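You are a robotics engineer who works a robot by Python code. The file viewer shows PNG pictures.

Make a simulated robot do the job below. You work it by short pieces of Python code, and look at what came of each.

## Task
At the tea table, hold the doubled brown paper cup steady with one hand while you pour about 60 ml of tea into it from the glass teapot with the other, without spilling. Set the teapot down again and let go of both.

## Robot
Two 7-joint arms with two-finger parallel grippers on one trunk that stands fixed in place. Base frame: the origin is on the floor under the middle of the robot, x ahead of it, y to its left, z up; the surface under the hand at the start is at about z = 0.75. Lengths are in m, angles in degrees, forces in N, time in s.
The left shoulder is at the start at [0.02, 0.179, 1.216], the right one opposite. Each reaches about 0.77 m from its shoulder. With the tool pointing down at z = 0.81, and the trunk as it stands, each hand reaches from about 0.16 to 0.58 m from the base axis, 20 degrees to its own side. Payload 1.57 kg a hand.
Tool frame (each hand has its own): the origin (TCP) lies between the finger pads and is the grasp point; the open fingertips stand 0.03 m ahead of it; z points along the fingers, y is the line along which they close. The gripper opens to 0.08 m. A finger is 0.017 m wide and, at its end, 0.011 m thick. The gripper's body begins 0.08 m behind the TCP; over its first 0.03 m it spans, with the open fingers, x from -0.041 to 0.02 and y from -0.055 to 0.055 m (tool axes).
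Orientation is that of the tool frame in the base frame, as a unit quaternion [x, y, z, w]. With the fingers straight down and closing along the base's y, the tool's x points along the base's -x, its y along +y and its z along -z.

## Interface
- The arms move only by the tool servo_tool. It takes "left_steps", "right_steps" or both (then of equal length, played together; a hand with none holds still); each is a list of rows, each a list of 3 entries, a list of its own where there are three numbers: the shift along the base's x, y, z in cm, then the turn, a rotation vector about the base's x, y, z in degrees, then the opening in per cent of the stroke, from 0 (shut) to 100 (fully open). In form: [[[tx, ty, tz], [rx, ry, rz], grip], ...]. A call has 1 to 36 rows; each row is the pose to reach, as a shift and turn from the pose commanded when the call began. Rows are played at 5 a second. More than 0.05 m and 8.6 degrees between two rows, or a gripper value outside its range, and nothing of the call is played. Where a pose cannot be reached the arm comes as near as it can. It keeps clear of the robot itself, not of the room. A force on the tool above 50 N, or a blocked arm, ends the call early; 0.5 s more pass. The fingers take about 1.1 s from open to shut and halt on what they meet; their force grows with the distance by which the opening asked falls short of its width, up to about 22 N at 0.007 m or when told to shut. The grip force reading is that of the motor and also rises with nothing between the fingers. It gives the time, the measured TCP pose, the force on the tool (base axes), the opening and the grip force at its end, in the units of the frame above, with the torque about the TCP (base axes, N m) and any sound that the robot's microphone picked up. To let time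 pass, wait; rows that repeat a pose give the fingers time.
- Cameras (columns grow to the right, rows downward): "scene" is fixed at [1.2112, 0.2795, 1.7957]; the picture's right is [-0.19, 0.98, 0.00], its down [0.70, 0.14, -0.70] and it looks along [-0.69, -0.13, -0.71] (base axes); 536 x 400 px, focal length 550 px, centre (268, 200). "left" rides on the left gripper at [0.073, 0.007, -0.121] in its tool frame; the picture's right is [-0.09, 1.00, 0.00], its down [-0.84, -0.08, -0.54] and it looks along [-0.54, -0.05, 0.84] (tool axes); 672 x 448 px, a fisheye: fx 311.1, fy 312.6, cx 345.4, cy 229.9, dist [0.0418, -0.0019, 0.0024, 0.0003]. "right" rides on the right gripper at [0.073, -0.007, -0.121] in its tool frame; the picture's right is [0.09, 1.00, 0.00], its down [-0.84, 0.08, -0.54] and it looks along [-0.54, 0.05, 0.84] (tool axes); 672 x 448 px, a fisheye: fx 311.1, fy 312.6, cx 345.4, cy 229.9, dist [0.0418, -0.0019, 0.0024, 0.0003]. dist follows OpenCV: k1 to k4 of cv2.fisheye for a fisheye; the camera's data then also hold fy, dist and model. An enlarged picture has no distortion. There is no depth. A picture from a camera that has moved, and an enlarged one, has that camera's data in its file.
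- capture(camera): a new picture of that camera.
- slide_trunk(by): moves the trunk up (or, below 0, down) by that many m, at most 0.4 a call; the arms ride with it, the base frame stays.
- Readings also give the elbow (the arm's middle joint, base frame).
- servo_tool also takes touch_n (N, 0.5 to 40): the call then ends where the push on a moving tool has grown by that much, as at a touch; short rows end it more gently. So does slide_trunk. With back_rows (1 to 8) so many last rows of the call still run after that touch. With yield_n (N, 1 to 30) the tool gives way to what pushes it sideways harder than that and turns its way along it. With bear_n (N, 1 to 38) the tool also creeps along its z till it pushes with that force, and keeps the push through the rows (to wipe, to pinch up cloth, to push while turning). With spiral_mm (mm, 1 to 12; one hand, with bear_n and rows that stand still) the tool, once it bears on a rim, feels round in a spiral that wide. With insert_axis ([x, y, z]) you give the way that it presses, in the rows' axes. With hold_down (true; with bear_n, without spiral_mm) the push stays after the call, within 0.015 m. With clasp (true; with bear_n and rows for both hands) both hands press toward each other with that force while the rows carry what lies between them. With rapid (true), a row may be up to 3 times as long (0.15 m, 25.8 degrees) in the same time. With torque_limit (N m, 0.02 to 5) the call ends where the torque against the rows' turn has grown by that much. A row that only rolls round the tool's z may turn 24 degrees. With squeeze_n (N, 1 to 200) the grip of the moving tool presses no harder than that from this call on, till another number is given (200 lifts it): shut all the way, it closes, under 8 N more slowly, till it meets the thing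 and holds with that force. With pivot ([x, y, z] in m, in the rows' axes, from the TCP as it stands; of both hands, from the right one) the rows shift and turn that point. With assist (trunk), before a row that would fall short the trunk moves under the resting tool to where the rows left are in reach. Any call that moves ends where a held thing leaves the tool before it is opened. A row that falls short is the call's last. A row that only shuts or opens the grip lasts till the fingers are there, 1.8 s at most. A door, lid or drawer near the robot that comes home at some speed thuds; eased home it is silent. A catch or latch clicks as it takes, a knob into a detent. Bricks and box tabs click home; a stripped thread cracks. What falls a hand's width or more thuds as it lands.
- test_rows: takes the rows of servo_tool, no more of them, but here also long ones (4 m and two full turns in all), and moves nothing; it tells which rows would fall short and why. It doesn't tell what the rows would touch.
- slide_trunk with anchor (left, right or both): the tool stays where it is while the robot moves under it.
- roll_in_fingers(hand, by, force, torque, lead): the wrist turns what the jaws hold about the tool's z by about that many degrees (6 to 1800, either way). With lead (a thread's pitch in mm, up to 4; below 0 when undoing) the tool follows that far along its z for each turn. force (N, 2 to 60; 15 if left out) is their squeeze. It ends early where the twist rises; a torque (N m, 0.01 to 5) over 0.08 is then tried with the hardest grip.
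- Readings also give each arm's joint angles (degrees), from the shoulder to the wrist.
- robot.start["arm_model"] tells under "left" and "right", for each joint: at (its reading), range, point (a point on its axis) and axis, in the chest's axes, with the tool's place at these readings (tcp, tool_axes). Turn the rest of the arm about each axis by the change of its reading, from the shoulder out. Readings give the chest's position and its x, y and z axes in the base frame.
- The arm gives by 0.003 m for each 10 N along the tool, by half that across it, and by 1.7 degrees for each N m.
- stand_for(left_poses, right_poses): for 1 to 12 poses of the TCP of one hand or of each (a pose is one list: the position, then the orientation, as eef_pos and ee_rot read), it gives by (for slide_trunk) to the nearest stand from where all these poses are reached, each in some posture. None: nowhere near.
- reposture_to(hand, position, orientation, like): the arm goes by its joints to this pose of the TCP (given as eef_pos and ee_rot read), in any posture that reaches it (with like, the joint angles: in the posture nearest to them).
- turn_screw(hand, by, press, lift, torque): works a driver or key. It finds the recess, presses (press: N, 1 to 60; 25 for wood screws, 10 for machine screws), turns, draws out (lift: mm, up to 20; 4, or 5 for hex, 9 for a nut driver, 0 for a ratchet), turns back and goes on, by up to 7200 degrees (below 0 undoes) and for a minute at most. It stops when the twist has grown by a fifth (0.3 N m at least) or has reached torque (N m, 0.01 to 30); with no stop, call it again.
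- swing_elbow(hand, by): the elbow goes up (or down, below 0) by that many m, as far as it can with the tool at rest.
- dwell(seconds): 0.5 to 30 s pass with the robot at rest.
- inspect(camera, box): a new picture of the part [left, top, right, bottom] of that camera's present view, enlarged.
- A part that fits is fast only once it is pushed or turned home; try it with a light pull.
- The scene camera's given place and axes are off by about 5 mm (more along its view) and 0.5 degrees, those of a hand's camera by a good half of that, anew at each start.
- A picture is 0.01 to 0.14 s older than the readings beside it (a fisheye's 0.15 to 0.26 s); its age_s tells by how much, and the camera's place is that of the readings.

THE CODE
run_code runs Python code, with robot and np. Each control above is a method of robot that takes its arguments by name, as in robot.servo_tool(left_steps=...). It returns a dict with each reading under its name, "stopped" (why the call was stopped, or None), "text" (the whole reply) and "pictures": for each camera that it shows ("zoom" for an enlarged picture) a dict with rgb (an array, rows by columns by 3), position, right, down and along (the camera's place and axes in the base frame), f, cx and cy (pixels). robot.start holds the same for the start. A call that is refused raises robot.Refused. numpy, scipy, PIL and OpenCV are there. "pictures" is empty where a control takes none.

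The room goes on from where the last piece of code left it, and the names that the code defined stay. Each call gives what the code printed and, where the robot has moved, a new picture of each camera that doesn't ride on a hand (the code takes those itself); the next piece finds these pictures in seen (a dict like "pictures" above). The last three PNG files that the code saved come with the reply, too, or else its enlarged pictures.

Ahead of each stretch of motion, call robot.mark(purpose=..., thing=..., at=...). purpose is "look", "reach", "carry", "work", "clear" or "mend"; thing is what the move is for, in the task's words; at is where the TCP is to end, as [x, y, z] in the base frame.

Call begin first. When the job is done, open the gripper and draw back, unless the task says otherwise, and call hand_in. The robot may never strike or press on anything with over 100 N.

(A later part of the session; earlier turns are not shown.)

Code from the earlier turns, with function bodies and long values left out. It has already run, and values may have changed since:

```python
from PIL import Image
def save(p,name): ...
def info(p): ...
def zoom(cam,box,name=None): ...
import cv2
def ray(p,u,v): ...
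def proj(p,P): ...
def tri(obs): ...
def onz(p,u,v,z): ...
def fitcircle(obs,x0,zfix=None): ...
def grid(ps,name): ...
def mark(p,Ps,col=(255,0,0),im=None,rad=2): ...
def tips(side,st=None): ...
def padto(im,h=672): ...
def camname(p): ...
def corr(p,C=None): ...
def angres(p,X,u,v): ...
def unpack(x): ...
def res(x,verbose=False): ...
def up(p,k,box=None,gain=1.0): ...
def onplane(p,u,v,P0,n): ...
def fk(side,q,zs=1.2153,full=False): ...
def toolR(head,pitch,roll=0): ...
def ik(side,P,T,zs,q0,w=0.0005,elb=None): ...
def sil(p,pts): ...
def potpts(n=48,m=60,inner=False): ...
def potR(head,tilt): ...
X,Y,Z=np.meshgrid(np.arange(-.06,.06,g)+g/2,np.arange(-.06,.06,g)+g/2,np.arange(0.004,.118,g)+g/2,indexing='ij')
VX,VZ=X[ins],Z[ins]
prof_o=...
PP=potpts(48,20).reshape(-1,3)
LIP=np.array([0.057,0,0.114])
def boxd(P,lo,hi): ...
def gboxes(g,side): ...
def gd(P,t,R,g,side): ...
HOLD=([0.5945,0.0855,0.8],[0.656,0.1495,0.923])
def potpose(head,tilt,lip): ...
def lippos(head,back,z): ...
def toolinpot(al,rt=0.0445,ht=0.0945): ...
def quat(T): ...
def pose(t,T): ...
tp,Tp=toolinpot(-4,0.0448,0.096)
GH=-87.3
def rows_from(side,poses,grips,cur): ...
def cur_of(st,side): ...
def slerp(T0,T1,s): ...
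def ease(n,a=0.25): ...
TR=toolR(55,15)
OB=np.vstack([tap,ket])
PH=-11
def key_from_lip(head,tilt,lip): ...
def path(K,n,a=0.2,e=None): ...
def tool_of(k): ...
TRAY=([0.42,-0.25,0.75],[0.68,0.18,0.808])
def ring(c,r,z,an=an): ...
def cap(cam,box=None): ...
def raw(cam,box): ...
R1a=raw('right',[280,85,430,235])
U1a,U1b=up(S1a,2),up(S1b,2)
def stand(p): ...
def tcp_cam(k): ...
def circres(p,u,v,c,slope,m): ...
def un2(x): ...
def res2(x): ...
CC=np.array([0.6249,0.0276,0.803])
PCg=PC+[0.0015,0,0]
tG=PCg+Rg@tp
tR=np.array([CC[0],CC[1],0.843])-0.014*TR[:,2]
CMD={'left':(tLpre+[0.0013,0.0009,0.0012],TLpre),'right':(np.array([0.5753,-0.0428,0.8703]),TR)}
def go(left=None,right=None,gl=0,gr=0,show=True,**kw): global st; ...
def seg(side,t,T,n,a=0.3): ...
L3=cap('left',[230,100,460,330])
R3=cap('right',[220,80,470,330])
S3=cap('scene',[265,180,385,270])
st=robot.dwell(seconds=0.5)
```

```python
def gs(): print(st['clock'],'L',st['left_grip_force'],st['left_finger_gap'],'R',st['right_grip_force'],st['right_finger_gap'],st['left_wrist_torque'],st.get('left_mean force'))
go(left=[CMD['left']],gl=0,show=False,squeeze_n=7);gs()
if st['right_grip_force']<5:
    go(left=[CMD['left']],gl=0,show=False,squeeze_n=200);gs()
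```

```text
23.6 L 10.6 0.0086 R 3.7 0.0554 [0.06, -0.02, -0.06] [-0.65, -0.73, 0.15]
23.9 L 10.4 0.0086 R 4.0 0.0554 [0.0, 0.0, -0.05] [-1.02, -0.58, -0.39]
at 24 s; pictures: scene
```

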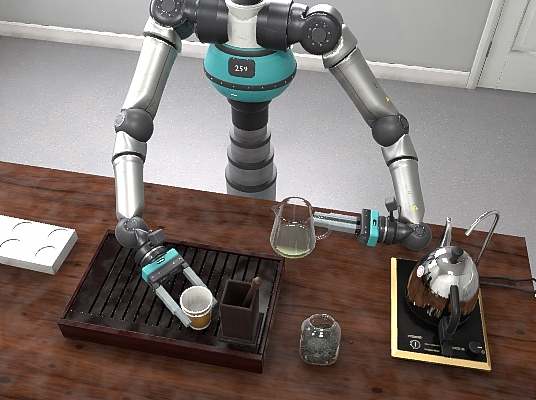

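```python
robot.mark(purpose='mend',thing='glass teapot',at=[float(v) for v in tG])
go(left=[CMD['left']]*2,gl=[20,0],show=False,squeeze_n=200);gs();print(st['stopped'])
```

```text
25.1 L 22.0 0.0086 R 3.5 0.0554 [0.02, 0.02, 0.02] [-0.47, -0.04, 0.12]
None
at 25 s; pictures: scene
```

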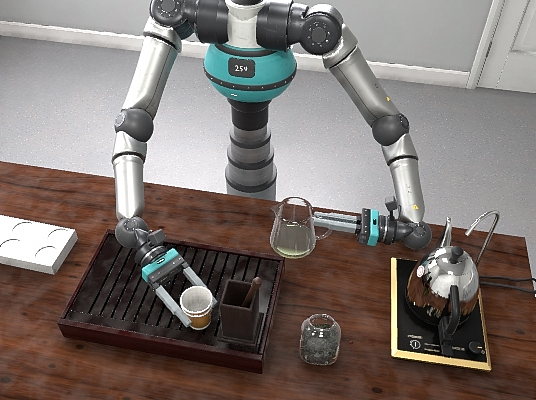

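```python
L3=cap('left',[230,100,460,330])
k1=np.array([PCg[0],PCg[1]-0.002,0.782,GH+1,0]);t,T=tool_of(k1)
robot.mark(purpose='carry',thing='glass teapot',at=[float(v) for v in t])
go(left=seg('left',t,T,5),gl=0)
L4=cap('left',[230,100,460,330]);grid([L3,L4],'a.png');S4=cap('scene',[265,180,385,270]);save(up(S4,2),'b.png')
```

```text
clock: 26.5
left_eef_pos: [0.3308, 0.2535, 0.8765]
left_ee_rot: [0.497, -0.471, 0.531, 0.5]
left_force: [-0.4, 0.0, -3.3]
left_wrist_torque: [0.3, 0.06, 0.0]
left_finger_gap: 0.0086
left_grip_force: 22.5
left_joint angles: [9.0, 48.2, -14.0, 63.8, -36.6, 98.7, -108.1]
left_elbow: [0.0757, 0.3927, 0.9615]
right_eef_pos: [0.6175, 0.0178, 0.8473]
right_ee_rot: [0.703, 0.366, 0.541, -0.282]
right_force: [-0.6, 0.9, 0.2]
right_wrist_torque: [0.04, -0.04, 0.0]
right_finger_gap: 0.0554
right_grip_force: 4.3
right_joint angles: [50.8, 13.1, -54.9, 40.9, 132.7, -32.7, 86.3]
right_elbow: [0.2545, -0.222, 0.988]
left joints allow a turn about the tool's z of: [70.0, -300.0]
trunk travel left (down, up): [-0.209, 0.361]
chest position: [0.0008, 0.0005, 1.1565]
chest axes: [[1.0, 0.0, -0.0001], [0.0, 1.0, -0.0001], [0.0001, 0.0001, 1.0]]
at 27 s; pictures: scene, a.png, b.png
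```

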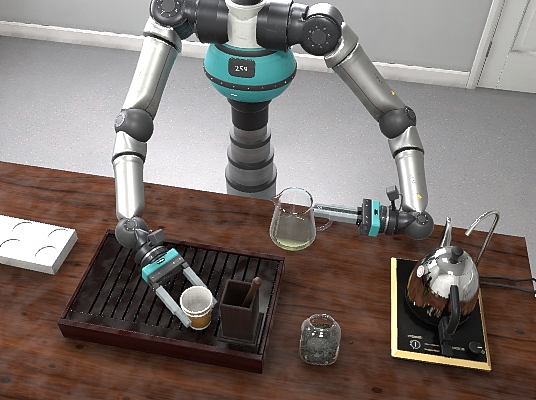

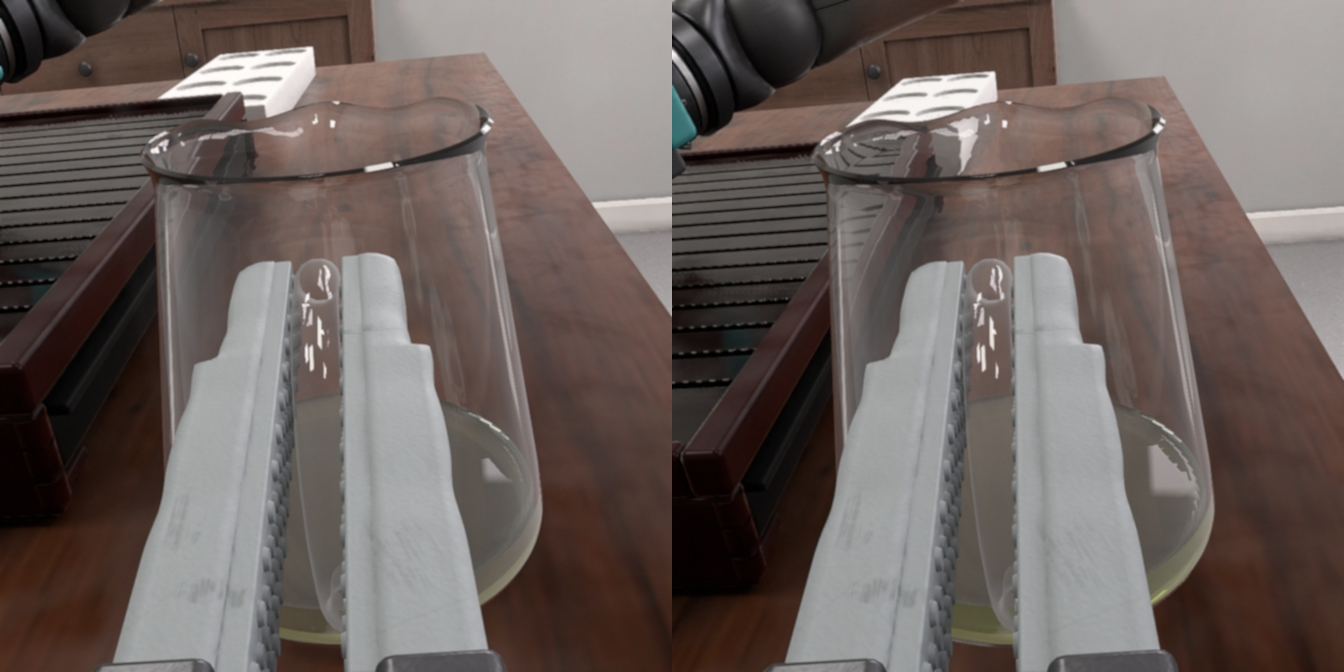

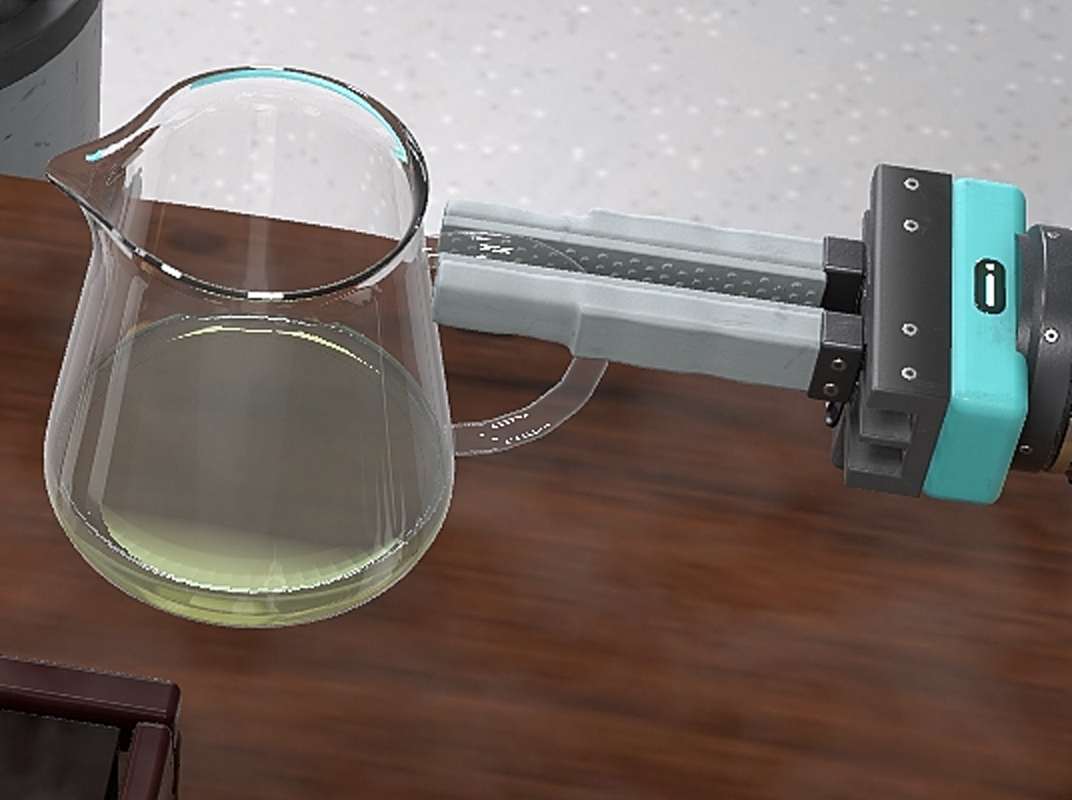

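```python
K=np.array([k1,[0.347,0.169,0.835,-81,0],[0.41,0.130,0.858,-65,6],[0.462,0.094,0.869,-45,22],[0.484,0.067,0.882,-23,38],key_from_lip(PH,50,lippos(PH,0.018,0.910))])
ks=path(K,32);PLs=[tool_of(k) for k in ks]
print(min(gd(OB,t,T,0.009,'left') for t,T in PLs))
Pall=np.vstack([PP@potR(k[3],k[4]).T+k[:3] for k in ks]);print(boxd(Pall,*TRAY).min(),boxd(Pall,*HOLD).min(),gd(Pall,tR,TR,0.056,'right'))
tt=robot.test_rows(left_steps=rows_from('left',PLs,0,CMD['left']))['text'];print(tt)
if 'every row' in tt:
    robot.mark(purpose='carry',thing='glass teapot',at=[float(v) for v in PLs[-1][0]])
    go(left=PLs,gl=0)
def potnow():
    t,T=cur_of(st,'left');R=T@Tp.T;return t-R@tp,R
def tiltnow(): return np.degrees(np.arccos(potnow()[1][2,2]))
o,R=potnow();print('lip',o+R@LIP,tiltnow())
L5=cap('left');R5=cap('right');grid([L5,R5],'a.png');S5=cap('scene',[150,215,270,340]);save(up(S5,2),'b.png')
```

```text
0.015185206614965589
0.027889528778748403 0.020323886617804696 0.019892260708898362
every row is in reach
clock: 33.6
left_eef_pos: [0.5092, 0.0523, 0.9968]
left_ee_rot: [0.923, -0.09, 0.372, 0.036]
left_force: [1.0, -0.9, -2.4]
left_wrist_torque: [0.01, 0.01, 0.03]
left_finger_gap: 0.0086
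left_grip_force: 21.9
left_joint angles: [59.4, 28.7, -53.9, 112.1, -145.9, 90.6, 49.7]
left_elbow: [0.2597, 0.3002, 1.0353]
right_eef_pos: [0.6175, 0.0177, 0.8472]
right_ee_rot: [0.703, 0.367, 0.54, -0.282]
right_force: [0.2, 0.5, 1.0]
right_wrist_torque: [0.01, 0.03, -0.04]
right_finger_gap: 0.0554
right_grip_force: 3.8
right_joint angles: [50.8, 13.1, -54.9, 41.0, 132.6, -32.7, 86.4]
right_elbow: [0.2545, -0.222, 0.988]
left joints allow a turn about the tool's z of: [280.0, -140.0]
trunk travel left (down, up): [-0.209, 0.361]
chest position: [0.0009, 0.0004, 1.1562]
chest axes: [[1.0, 0.0, -0.0002], [0.0, 1.0, 0.0], [0.0002, 0.0, 1.0]]
lip [0.6072 0.0331 0.9086] 50.10063924101884
at 34 s; pictures: scene, a.png, b.png
```

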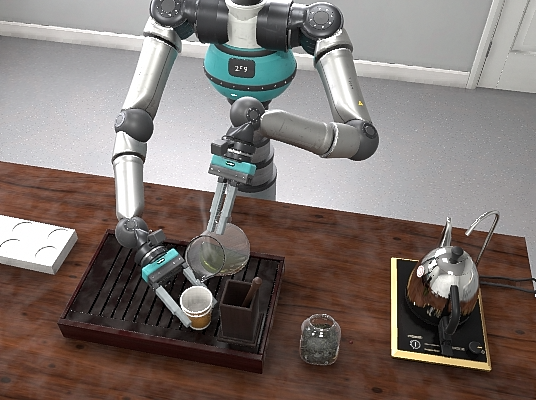

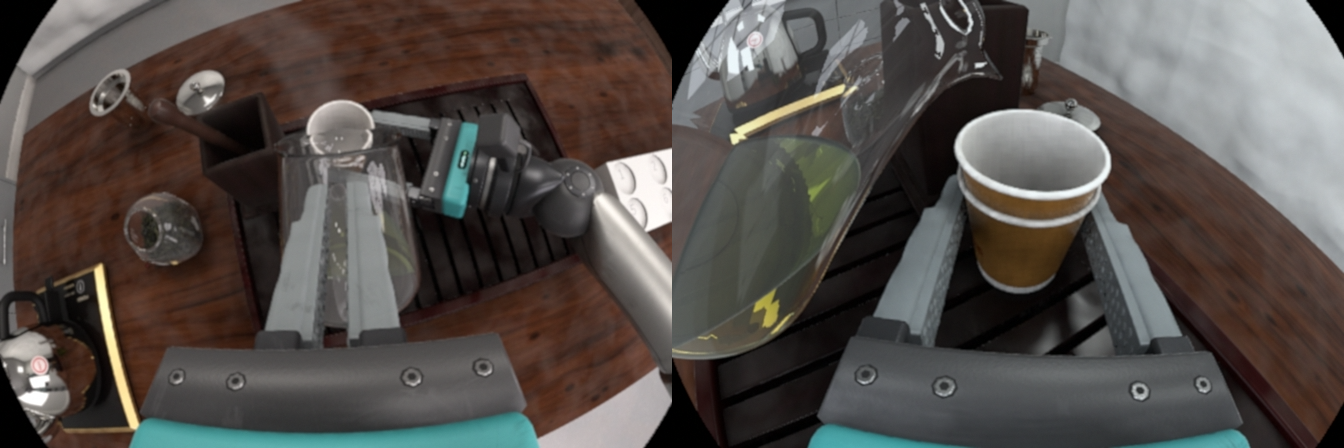

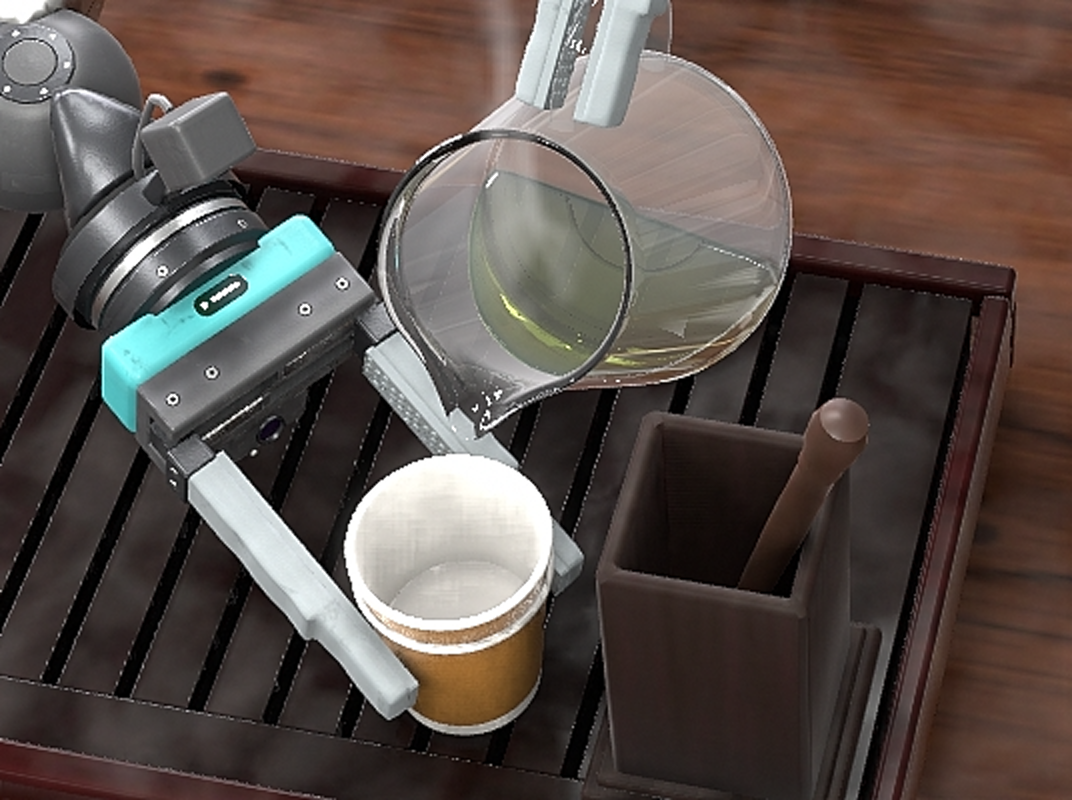

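```python
U5=up(S5,2)
print('lip',tri([(U5,472,437),(R5,1002-672,78)]))
print('front of tea',tri([(U5,555,372),(R5,860-672,170)]))
cU1b=corr(U1b)
for u,v in[(565,517),(590,482),(630,458),(690,447),(740,453),(780,475)]:
    zz=np.arange(0.81,0.83,0.002);print([round(float(np.linalg.norm(onz(cU1b,u,v,z)[:2]-CC[:2])),4) for z in zz])
# outer wall silhouette
cR1a=corr(R1a)
for u,v in[(146,310),(152,380),(160,460),(168,520),(500,355),(475,420),(450,490),(425,555),(146,225),(523,265)]:
    zz=np.arange(0.79,0.89,0.0005);rr=np.array([np.linalg.norm(onz(cR1a,u,v,z)[:2]-CC[:2]) for z in zz]);i=np.argmin(rr-0.1*zz);print(zz[i].round(4),rr[i].round(4))
print('cup now',fitcircle([(R3,[(184,205),(350,112),(568,235),(400,337),(250,298),(520,152),(520,305),(235,140)])],[.62,.03,.878,.032],0.8783))
R5z=cap('right',[20,20,360,360])
o,R=potnow()
th=np.radians(tiltnow());hzv=np.sort(-VX*np.sin(th)+VZ*np.cos(th))
im1=U5['rgb'].copy();im2=R5['rgb'].copy()
IN=potpts(120,400,True).reshape(-1,3);IN=IN[IN[:,2]>0.004]@R.T
for V,col in((100,(255,0,0)),(130,(0,255,0)),(160,(0,0,255))):
    Q=IN[np.abs(IN[:,2]-hzv[V*1000])<0.0001]+o
    mark(U5,Q,col,im1,1);mark(R5,Q,col,im2,0)
Image.fromarray(im1).save('a.png');Image.fromarray(cv2.resize(im2,None,fx=2,fy=2)).save('b.png')
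```

```text
lip (array([0.6084, 0.0324, 0.9103]), [1.2, 1.2])
front of tea (array([0.5577, 0.0442, 0.8815]), [0.1, 0.1])
[0.0342, 0.0331, 0.032, 0.0309, 0.0299, 0.0289, 0.0279, 0.027, 0.0261, 0.0252]
[0.0373, 0.0361, 0.0348, 0.0336, 0.0324, 0.0311, 0.0299, 0.0287, 0.0275, 0.0264]
[0.0387, 0.0373, 0.036, 0.0346, 0.0333, 0.0319, 0.0306, 0.0293, 0.0279, 0.0266]
[0.0385, 0.0372, 0.0358, 0.0344, 0.0331, 0.0317, 0.0304, 0.029, 0.0277, 0.0263]
[0.0376, 0.0364, 0.0351, 0.0338, 0.0326, 0.0313, 0.0301, 0.0289, 0.0277, 0.0265]
[0.0353, 0.0341, 0.0331, 0.032, 0.031, 0.0299, 0.029, 0.028, 0.0271, 0.0262]
0.855 0.0287
0.8415 0.0277
0.8245 0.0263
0.8105 0.0247
0.855 0.0294
0.8415 0.0279
0.8255 0.0264
0.809 0.0245
0.8695 0.0287
0.8705 0.0295
cup now (array([0.6271, 0.0305, 0.878 , 0.0337]), array([ 0. , -0.2, -1.3,  0.8,  1.1,  2.1, -1.3, -1.2]))
at 34 s; pictures: a.png, b.png
```

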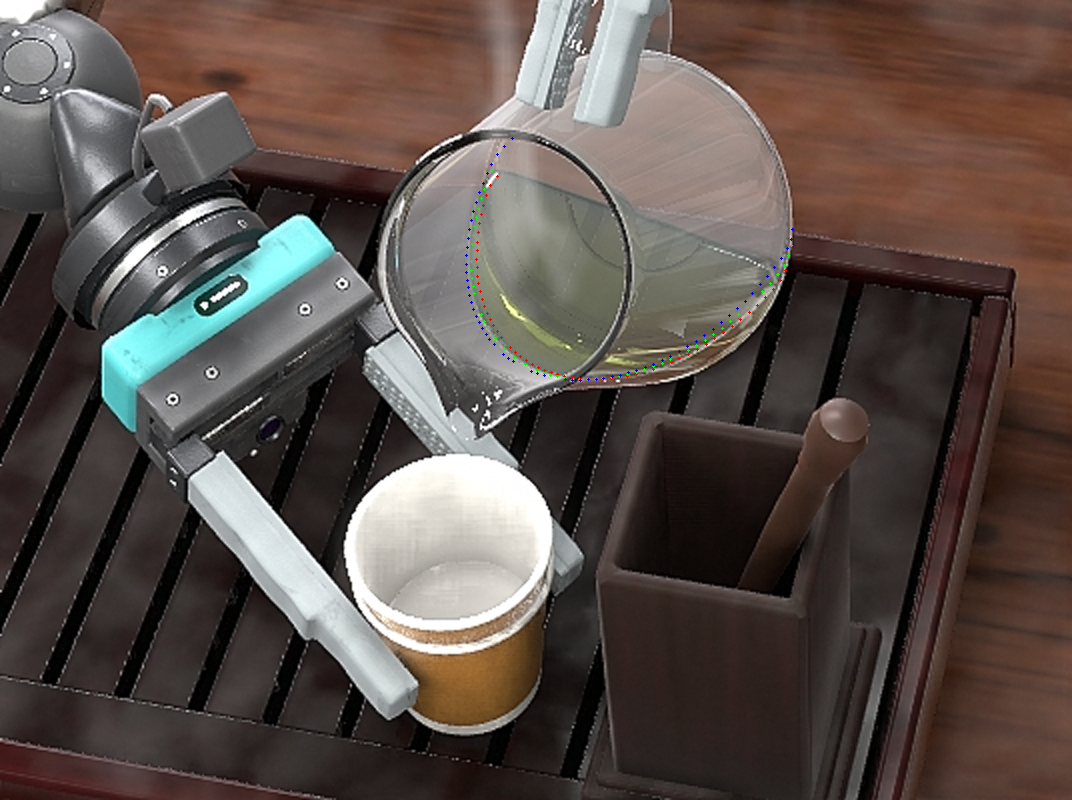

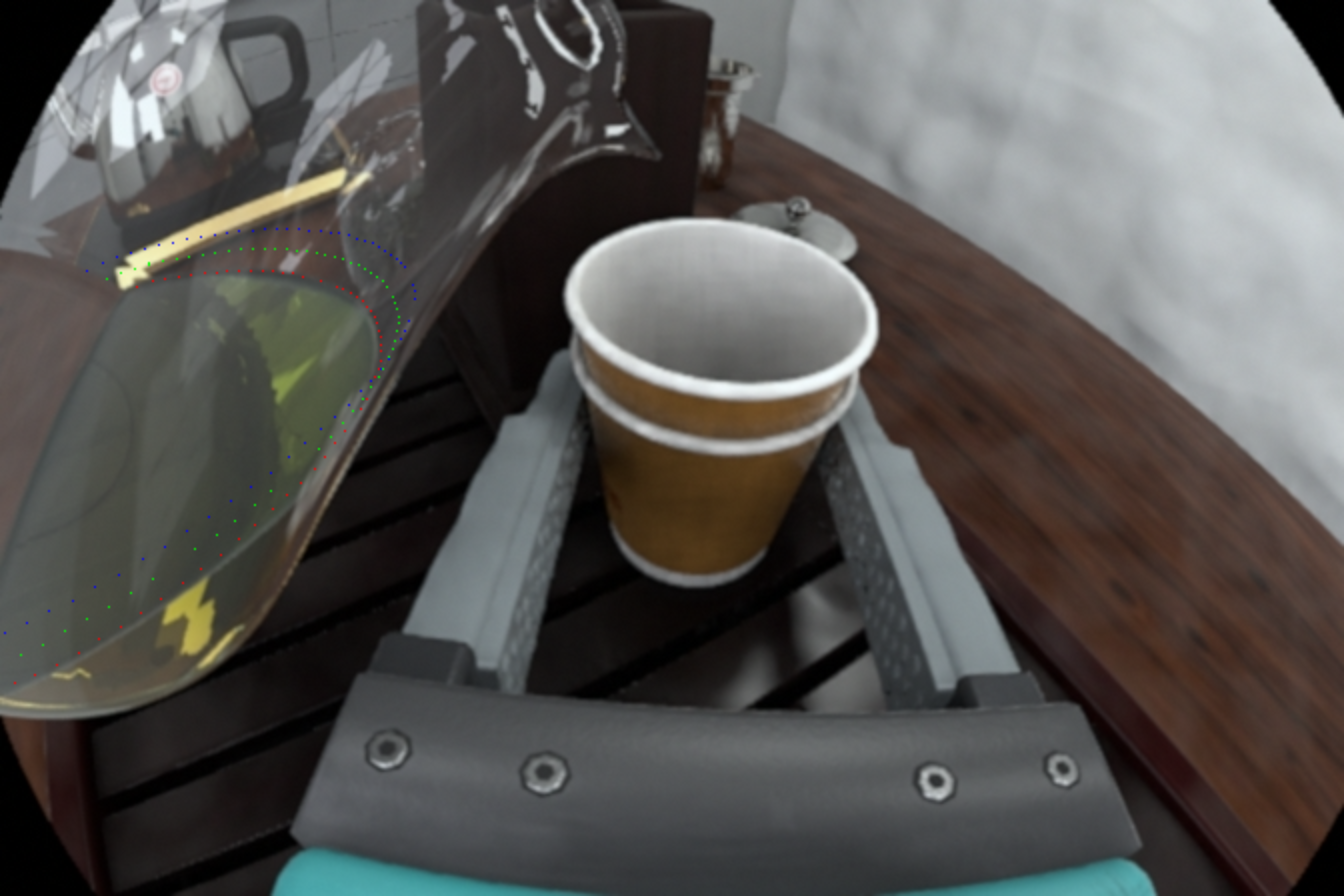

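```python
o,R=potnow();o=o+np.array([0.001,-0.0005,0.001])
def lev_fit(obs,o,R,wall=0.0025):
    out=[]
    for p,u,v in obs:
        zz=np.arange(0.86,0.92,0.0001);Q=(np.array([onz(p,u,v,z) for z in zz])-o)@R
        e=np.hypot(Q[:,0],Q[:,1])-(np.interp(Q[:,2],*prof_o.T)-wall);i=np.where(e[1:]*e[:-1]<0)[0];out.append(zz[i].round(4))
    return out
print(lev_fit([(R5,125,137),(R5,160,143),(R5,185,160),(R5,80,142),(R5,100,289),(R5,50,321),(R5,140,256),(R5,170,220),(U5,470,255),(U5,480,200)],o,R))
for lv in(0.8815,0.883):
    print(lv,[((onz(p,u,v,lv)-o)@R).round(4) for p,u,v in[(U5,510,174),(U5,600,203),(U5,740,255),(R5,50,165),(R5,25,222),(R5,5,272)]])
    print([(V,round(hzv[V*1000]+o[2],4)) for V in(80,90,100,110)])
grid([cap('left',[295,85,385,175]),padto(cap('scene',[168,280,228,325])['rgb'])],'a.png')
for back in(0.014,0.018):
    PLs=[tool_of(np.array(key_from_lip(PH,th,lippos(PH,back,0.895)))) for th in(58,66,74,80,83,85,86,87,88,89,90)]
    print([np.linalg.norm(t-0.21*T[:,2]-[.0209,.1796,1.1562]).round(4) for t,T in PLs]);print(robot.test_rows(left_steps=rows_from('left',PLs,0,CMD['left']))['text'])
```

```text
[array([0.8809]), array([0.8806, 0.9152]), array([0.8811, 0.9058]), array([0.8805]), array([0.8794]), array([0.8807]), array([0.8781]), array([0.8742, 0.8763]), array([0.8874]), array([0.8867])]
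0.8815 [array([ 0.0012, -0.049 ,  0.0034]), array([ 0.0011, -0.0154,  0.0033]), array([0.0027, 0.037 , 0.0052]), array([-0.0002,  0.036 ,  0.0017]), array([ 0.0003, -0.0022,  0.0023]), array([-0.0005, -0.0258,  0.0014])]
[(80, np.float64(0.8788)), (90, np.float64(0.8807)), (100, np.float64(0.8826)), (110, np.float64(0.8843))]
0.883 [array([ 0.0007, -0.0483,  0.0052]), array([ 0.0007, -0.0148,  0.0051]), array([0.0022, 0.0375, 0.007 ]), array([-0.0001,  0.033 ,  0.0041]), array([ 0.0003, -0.0044,  0.0047]), array([-0.0004, -0.0274,  0.0039])]
[(80, np.float64(0.8788)), (90, np.float64(0.8807)), (100, np.float64(0.8826)), (110, np.float64(0.8843))]
[np.float64(0.3992), np.float64(0.4402), np.float64(0.485), np.float64(0.5201), np.float64(0.5379), np.float64(0.5499), np.float64(0.5558), np.float64(0.5618), np.float64(0.5678), np.float64(0.5737), np.float64(0.5797)]
left hand would fall short: row 9, 10, 11 (row 9: the arm is stretched; short by 0.003 m and 1.0 degrees; no clear posture reaches the last pose from here; it does with the tool turned by [17.0, -25.0, 1.0] degrees about the base axes; with assist the robot looks for a place from which the rows are in reach)
[np.float64(0.3952), np.float64(0.4362), np.float64(0.4811), np.float64(0.5162), np.float64(0.534), np.float64(0.5459), np.float64(0.5519), np.float64(0.5578), np.float64(0.5638), np.float64(0.5698), np.float64(0.5758)]
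left hand would fall short: row 10, 11 (row 10: the arm is stretched; short by 0.004 m and 1.0 degrees; no clear posture reaches the last pose from here; it does with the tool turned by [-3.0, -15.0, 0.0] degrees about the base axes; with assist the robot looks for a place from which the rows are in reach)
at 34 s; pictures: scene, a.png
```

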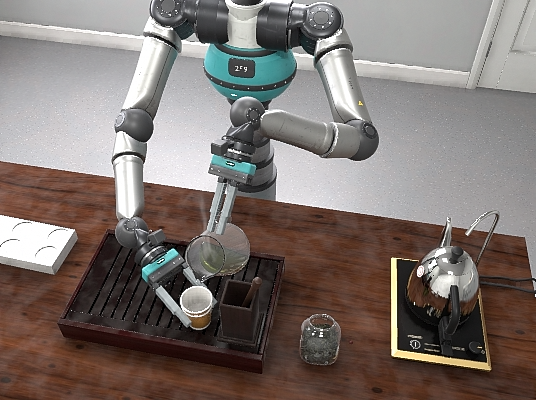

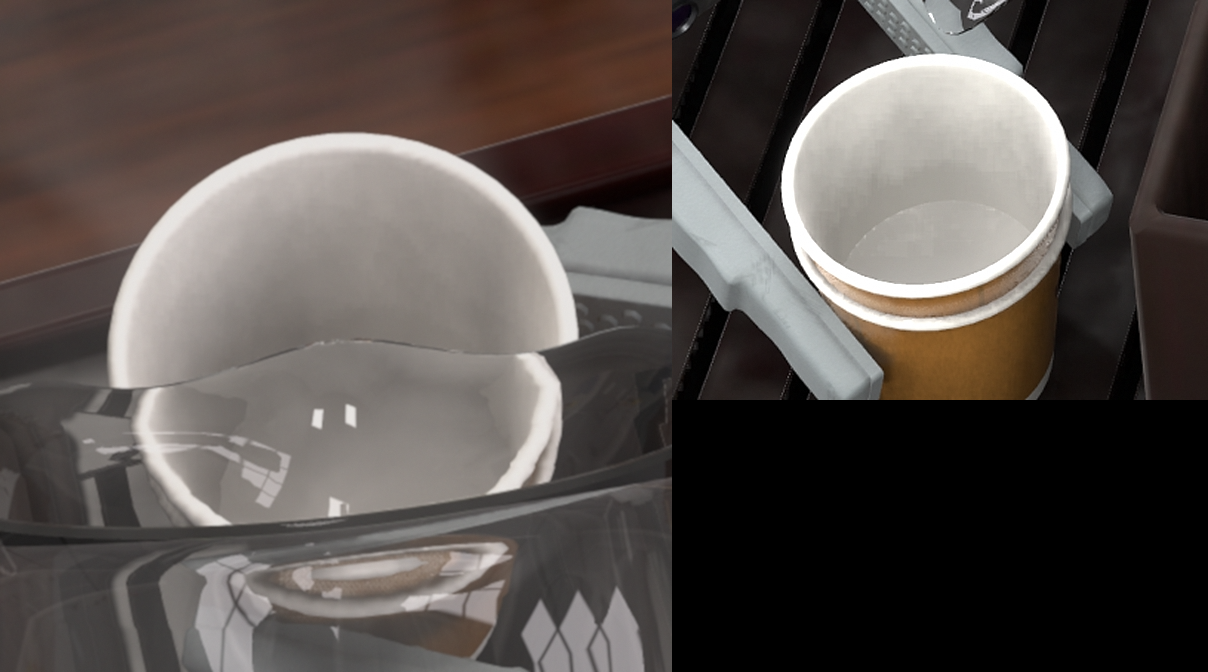

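```python
PST=np.array([50,0.018,0.910])
def pour_to(th,back,z,n,hold=0,a=0.3):
    global PST
    tg=np.array([th,back,z]);PLs=[]
    for s_ in ease(n,a):
        k=PST+(tg-PST)*s_;PLs.append(tool_of(np.array(key_from_lip(PH,k[0],lippos(PH,k[1],k[2])))))
    robot.mark(purpose='work',thing='pour tea from the glass teapot into the paper cup',at=[float(v) for v in PLs[-1][0]])
    go(left=PLs+[PLs[-1]]*hold,gl=0,show=False);PST=tg
    o,R=potnow();print(st['clock'],st['stopped'],'lip',o+R@LIP,'tilt',round(tiltnow(),2),st['left_joint angles'],st['left_force'],st['right_force'],[l for l in st['text'].split('\n') if 'sound' in l or 'short' in l])
def look():
    global Rz,Sz,Rfull
    Rfull=cap('right');Rz=cap('right',[200,10,450,260]);Sz=cap('scene',[163,262,253,329])
    grid([Rz,padto(Rfull['rgb'])],'a.png');Sz=up(Sz,2);save(Sz,'b.png')
pour_to(70,0.012,0.896,16);look()
```

```text
36.8 None lip [0.6126 0.0298 0.8956] tilt 70.33 [73.4, 15.8, -52.5, 79.8, -129.8, 99.0, 36.4] [-0.9, 1.2, -3.5] [0.0, 0.2, 0.5] []
at 37 s; pictures: scene, a.png, b.png
```

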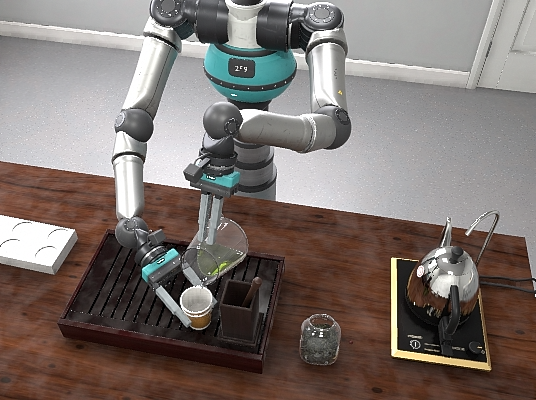

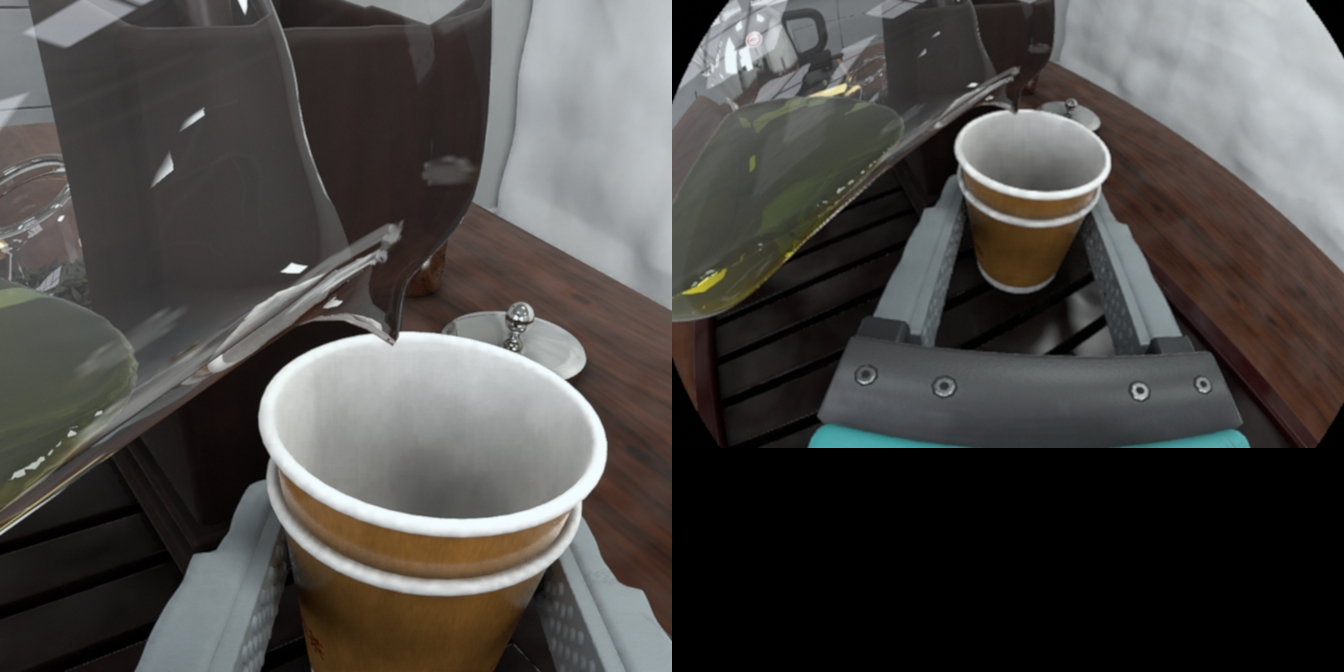

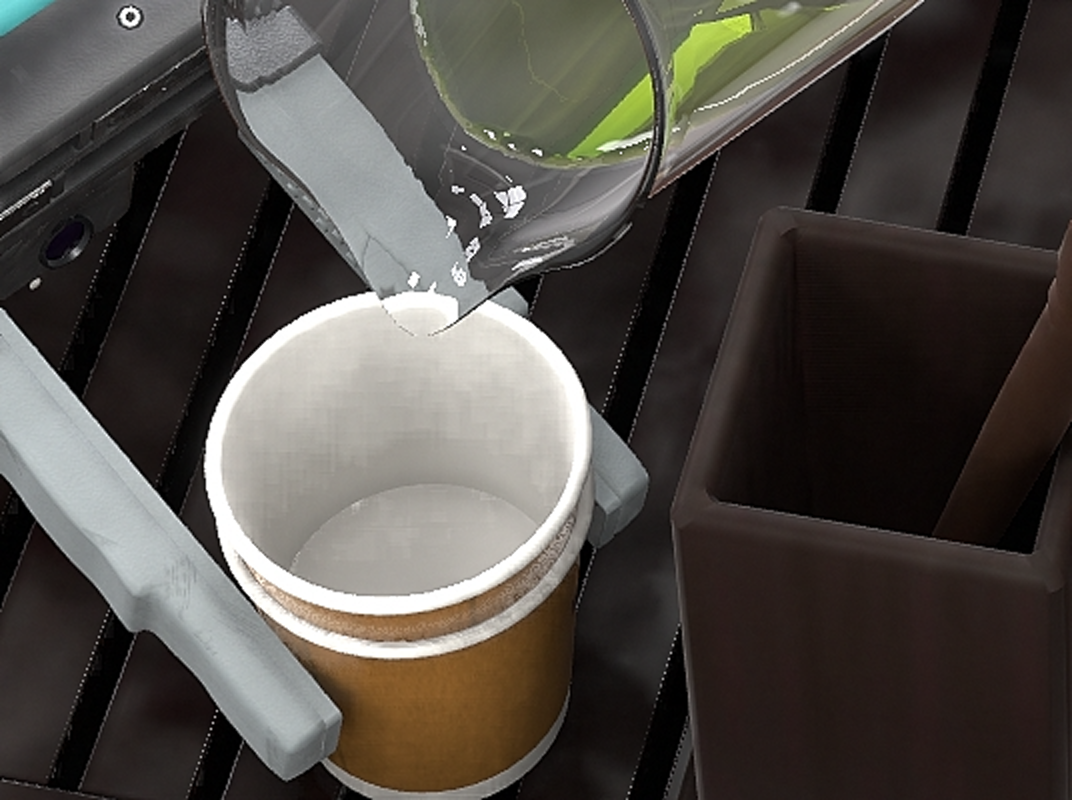

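```python
print('lip',tri([(Sz,426,337),(Rz,394,346)]))
o,R=potnow();o=o+tri([(Sz,426,337),(Rz,394,346)])[0]-(o+R@LIP)
print(lev_fit([(Rfull,231,130),(Rfull,200,103),(Rfull,150,96),(Rfull,100,100),(Rfull,200,172),(Rfull,150,205),(Sz,415,30),(Sz,445,108),(Sz,490,146)],o,R))
print('front',tri([(Sz,530,159),(Rz,136,375)]))
th=np.radians(tiltnow());hzv=np.sort(-VX*np.sin(th)+VZ*np.cos(th));print([(V,round(float(hzv[V*1000]+o[2]),4)) for V in(70,80,90,100,110)])
for u,v in[(394,346),(370,331),(345,322),(320,320),(295,326),(260,348),(200,391),(100,463),(5,533)]:
    print(((onplane(Rz,u,v,o,R[:,1])-o)@R).round(4))
ins=np.hypot(X,Y)<np.interp(Z,*prof_o.T)-0.0025;VX2,VZ2=X[ins],Z[ins]
for t in range(68,96,2):
    th=np.radians(t);hz=lambda s,h:-s*np.sin(th)+h*np.cos(th)
    print(t,[(hz(VX2,VZ2)<hz(*w)).sum()//1000 for w in((0.055,0.116),(0.0415,0.103),(0.0392,0.118),(0.0377,0.111))])
```

```text
lip (array([0.6144, 0.0305, 0.8952]), [1.0, 1.0])
[array([0.8965, 0.9124]), array([0.8979]), array([0.8997]), array([0.9004]), array([], dtype=float64), array([0.8795, 0.8962]), array([0.9009]), array([0.8997]), array([0.8983])]
front (array([0.575 , 0.0381, 0.895 ]), [0.2, 0.2])
[(70, 0.8943), (80, 0.8962), (90, 0.898), (100, 0.8997), (110, 0.9013)]
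[0.0579 0.     0.1148]
[0.0535 0.     0.1117]
[ 0.0503 -0.      0.1083]
[ 0.0482 -0.      0.1047]
[ 0.0474 -0.      0.1007]
[0.0482 0.     0.0945]
[ 0.0505 -0.      0.0832]
[0.0544 0.     0.0638]
[0.0585 0.     0.0443]
68 [np.int64(110), np.int64(163), np.int64(229), np.int64(218)]
70 [np.int64(91), np.int64(146), np.int64(206), np.int64(197)]
72 [np.int64(75), np.int64(130), np.int64(183), np.int64(177)]
74 [np.int64(60), np.int64(114), np.int64(161), np.int64(158)]
76 [np.int64(46), np.int64(99), np.int64(141), np.int64(139)]
78 [np.int64(33), np.int64(85), np.int64(121), np.int64(121)]
80 [np.int64(23), np.int64(71), np.int64(103), np.int64(104)]
82 [np.int64(14), np.int64(59), np.int64(85), np.int64(88)]
84 [np.int64(7), np.int64(47), np.int64(68), np.int64(73)]
86 [np.int64(2), np.int64(36), np.int64(53), np.int64(59)]
88 [np.int64(0), np.int64(26), np.int64(39), np.int64(45)]
90 [np.int64(0), np.int64(19), np.int64(27), np.int64(32)]
92 [np.int64(0), np.int64(9), np.int64(15), np.int64(22)]
94 [np.int64(0), np.int64(4), np.int64(6), np.int64(12)]
at 37 s; pictures: none, as the robot has not moved
```

```python
pour_to(76.8,0.014,0.895,12);look()
```

```text
40.0 None lip [0.6113 0.0295 0.8941] tilt 77.14 [78.8, 10.1, -53.0, 64.7, -126.7, 100.9, 30.6] [-0.8, 0.6, -3.7] [0.4, 0.3, 1.5] []
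at 40 s; pictures: scene, a.png, b.png
```

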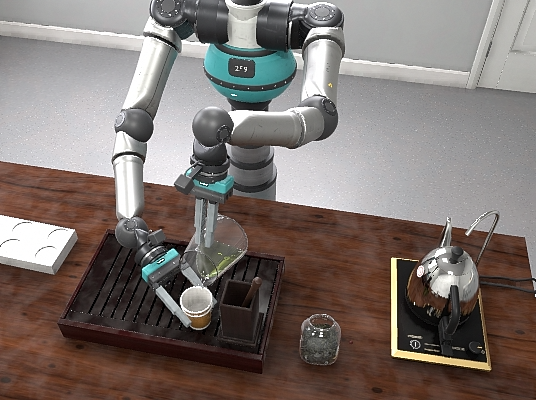

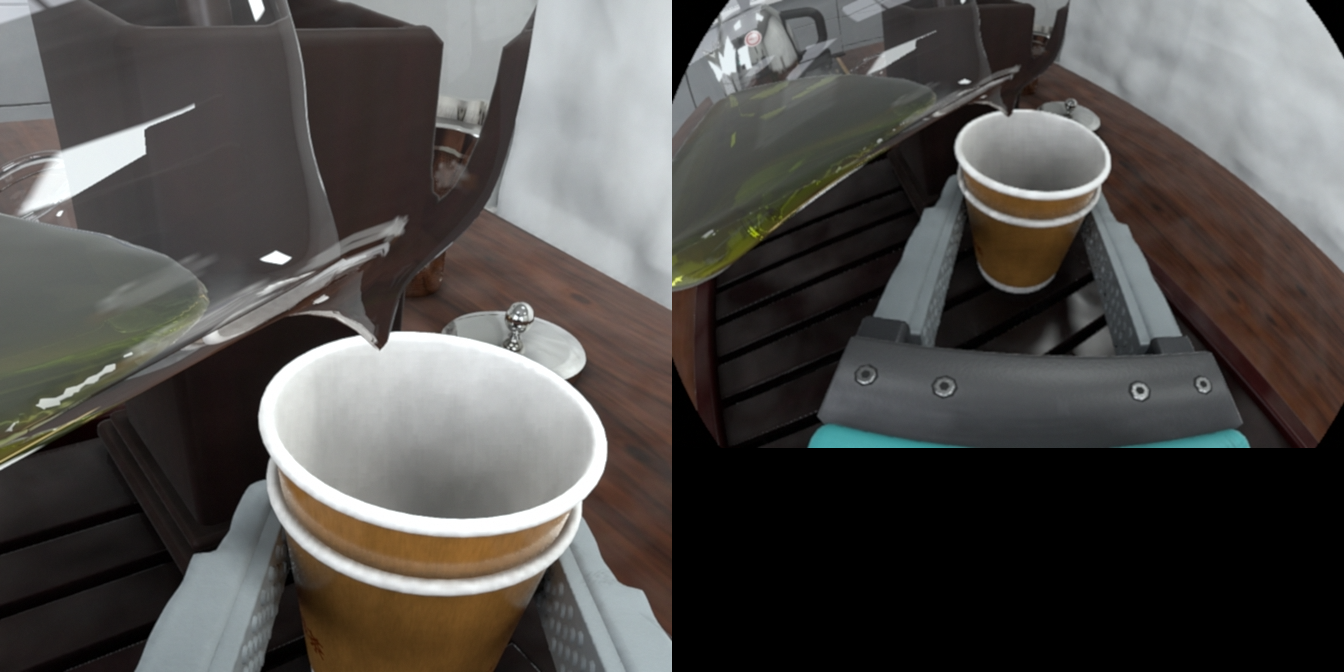

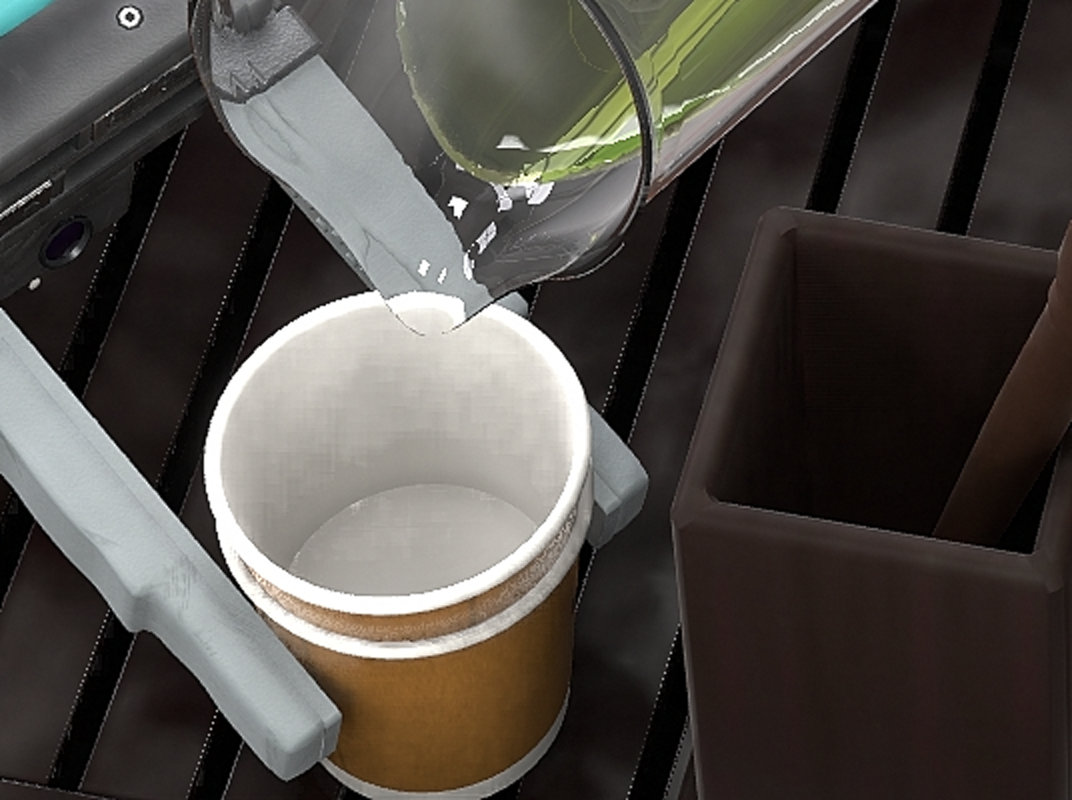

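```python
CC0=CC.copy();tR0=tR.copy()
SH=np.array([-0.0188,0.002,0.0])
E=ease(9,0.3);PLs=[];PRs=[]
tg=np.array([79,0.015,0.894])
for i,s_ in enumerate(E):
    k=PST+(tg-PST)*s_;dz=np.array([0,0,0.002*min(1,(i+1)/1.5,(8-i)/2)])
    PLs.append(tool_of(np.array(key_from_lip(PH,k[0],lippos(PH,k[1],k[2])+SH*s_))))
    PRs.append((tR+SH*s_+dz-[0,0,0.0003*s_],TR))
Pall=np.vstack([PP@R.T+o for o,R in[potpose(PH,th,lippos(PH,0.016,0.894)+SH) for th in(79,85,92)]]);print(boxd(Pall,*HOLD).min(),gd(Pall,tR+SH,TR,0.056,'right'))
robot.mark(purpose='carry',thing='paper cup',at=[float(v) for v in PRs[-1][0]])
go(PLs,PRs,0,0);PST=tg;CC=CC0+SH;tR=PRs[-1][0]
o,R=potnow();print(o+R@LIP,tiltnow(),CC,tR);look()
```

```text
0.018322393787267476 0.025710178860832465
clock: 42.8
left_eef_pos: [0.5479, 0.0418, 1.0198]
left_ee_rot: [0.987, -0.094, 0.129, 0.015]
left_force: [0.6, -1.1, -3.8]
left_wrist_torque: [-0.01, -0.12, -0.01]
left_finger_gap: 0.0086
left_grip_force: 22.4
left_joint angles: [78.1, 11.2, -52.5, 68.1, -125.1, 104.0, 32.6]
left_elbow: [0.3081, 0.2122, 1.1136]
right_eef_pos: [0.5981, 0.018, 0.8451]
right_ee_rot: [0.703, 0.366, 0.541, -0.282]
right_force: [-0.5, 0.4, 0.3]
right_wrist_torque: [-0.03, 0.02, 0.0]
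right_finger_gap: 0.0556
right_grip_force: 4.2
right_joint angles: [47.9, 17.7, -57.4, 51.7, 130.7, -27.4, 91.3]
right_elbow: [0.2426, -0.2471, 0.9781]
left joints allow a turn about the tool's z of: [210.0, -150.0]
right joints allow a turn about the tool's z of: [90.0, -270.0]
trunk travel left (down, up): [-0.209, 0.361]
chest position: [0.0009, 0.0004, 1.1562]
chest axes: [[1.0, 0.0, -0.0002], [0.0, 1.0, 0.0], [0.0002, 0.0, 1.0]]
[0.5917 0.0327 0.8943] 79.07821337645846 [0.6061 0.0296 0.803 ] [0.5983 0.0185 0.8463]
at 43 s; pictures: scene, a.png, b.png
```

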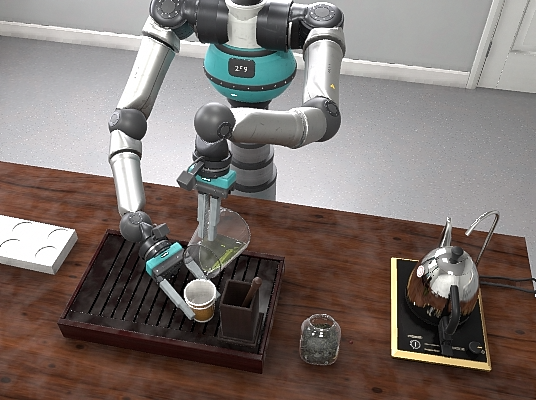

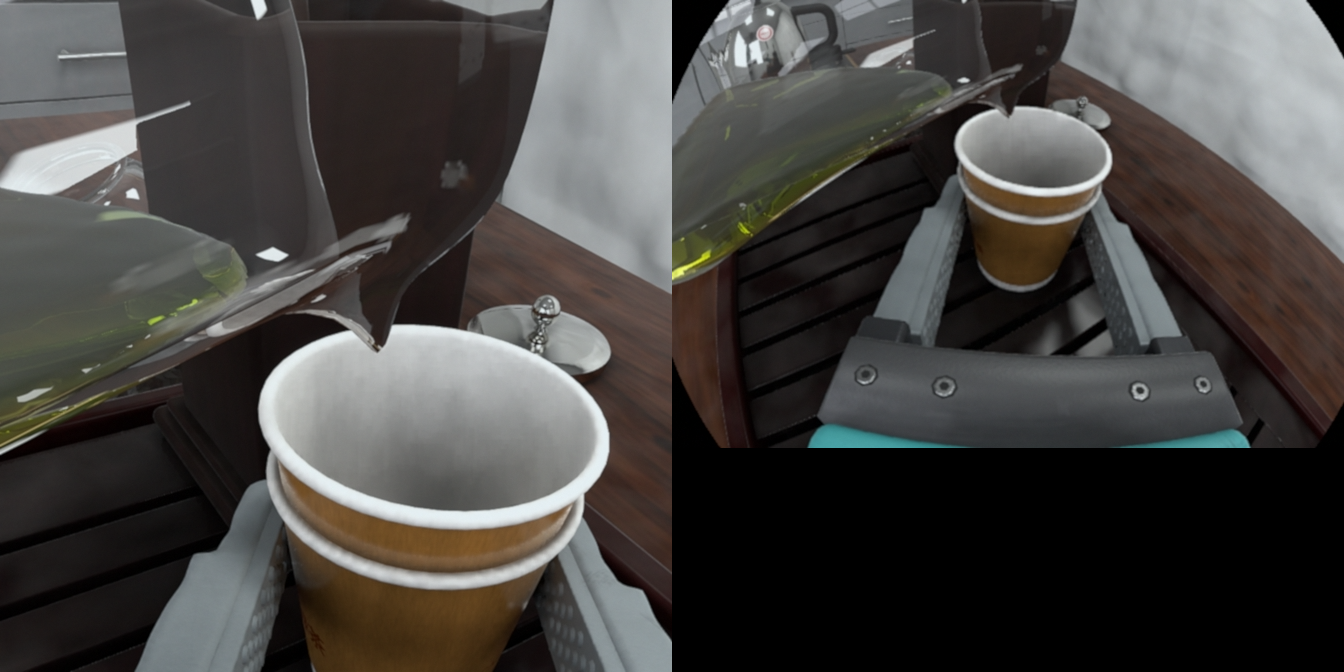

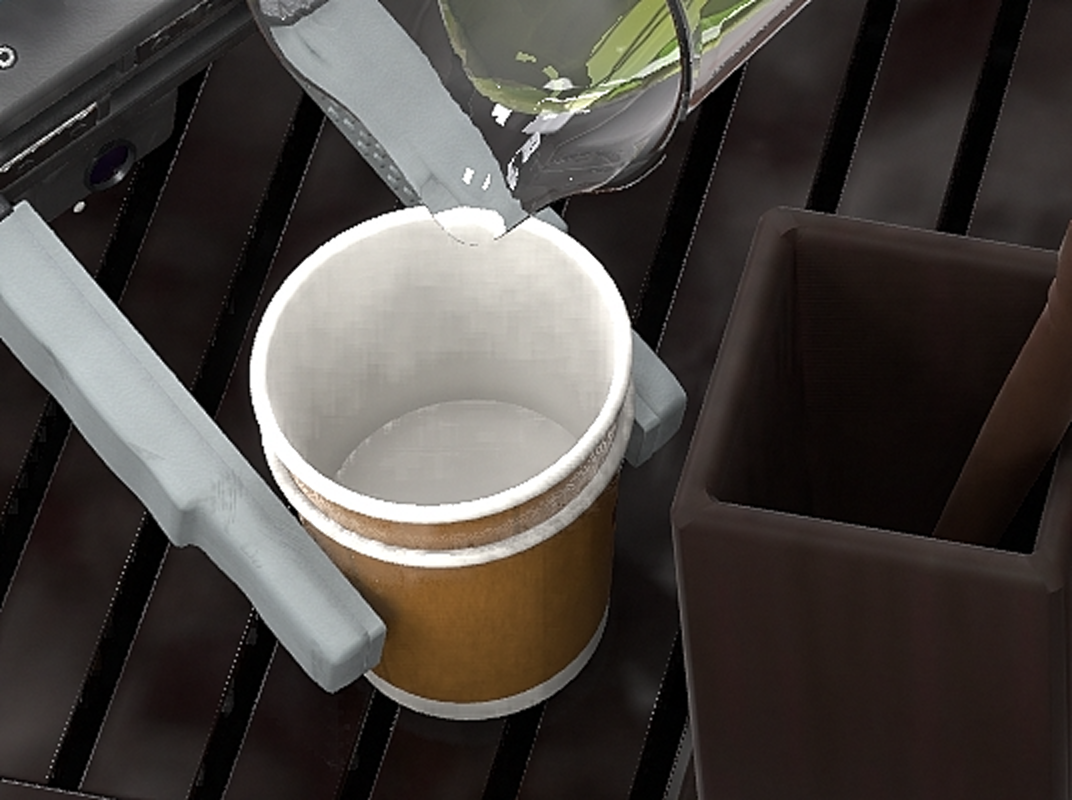

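```python
cfit,e=fitcircle([(Sz,[(250,375),(632,335),(430,524),(330,240),(570,240),(580,470),(300,480),(400,210)])],[.6,.03,.878,.032],0.8783);print(cfit,e)
CS=cfit[:2]
def rin(z): return 0.0286+0.097*(z-0.870)
def level(p,pts,C=None):
    C=CS if C is None else C
    out=[]
    for u,v in pts:
        zz=np.arange(0.815,0.88,0.0001);e=np.array([np.linalg.norm(onz(p,u,v,z)[:2]-C) for z in zz])-rin(zz);i=np.where(e[1:]*e[:-1]<0)[0];out.append(zz[i[0]] if len(i) else np.nan)
    return np.array(out)
zf=level(Sz,[(480,401),(420,408),(540,413),(370,435)]);print('floor',zf);ZF=np.mean(zf)
def vol(z): return np.pi/3*(z-ZF)*(rin(z)**2+rin(z)*rin(ZF)+rin(ZF)**2)*1e6
pour_to(85.7,0.014,0.894,14,hold=3);look()
```

```text
[0.6065 0.0303 0.8821 0.0323] [-0.3 -0.3  0.   0.3 -0.5  0.6 -0.3  0.3]
floor [0.8307 0.8312 0.8312 0.8311]
46.6 None lip [0.5909 0.0327 0.8934] tilt 85.82 [84.9, 3.5, -53.8, 46.7, -123.4, 103.8, 23.7] [-0.1, 0.7, -3.3] [0.6, 0.2, 0.4] []
at 47 s; pictures: scene, a.png, b.png
```

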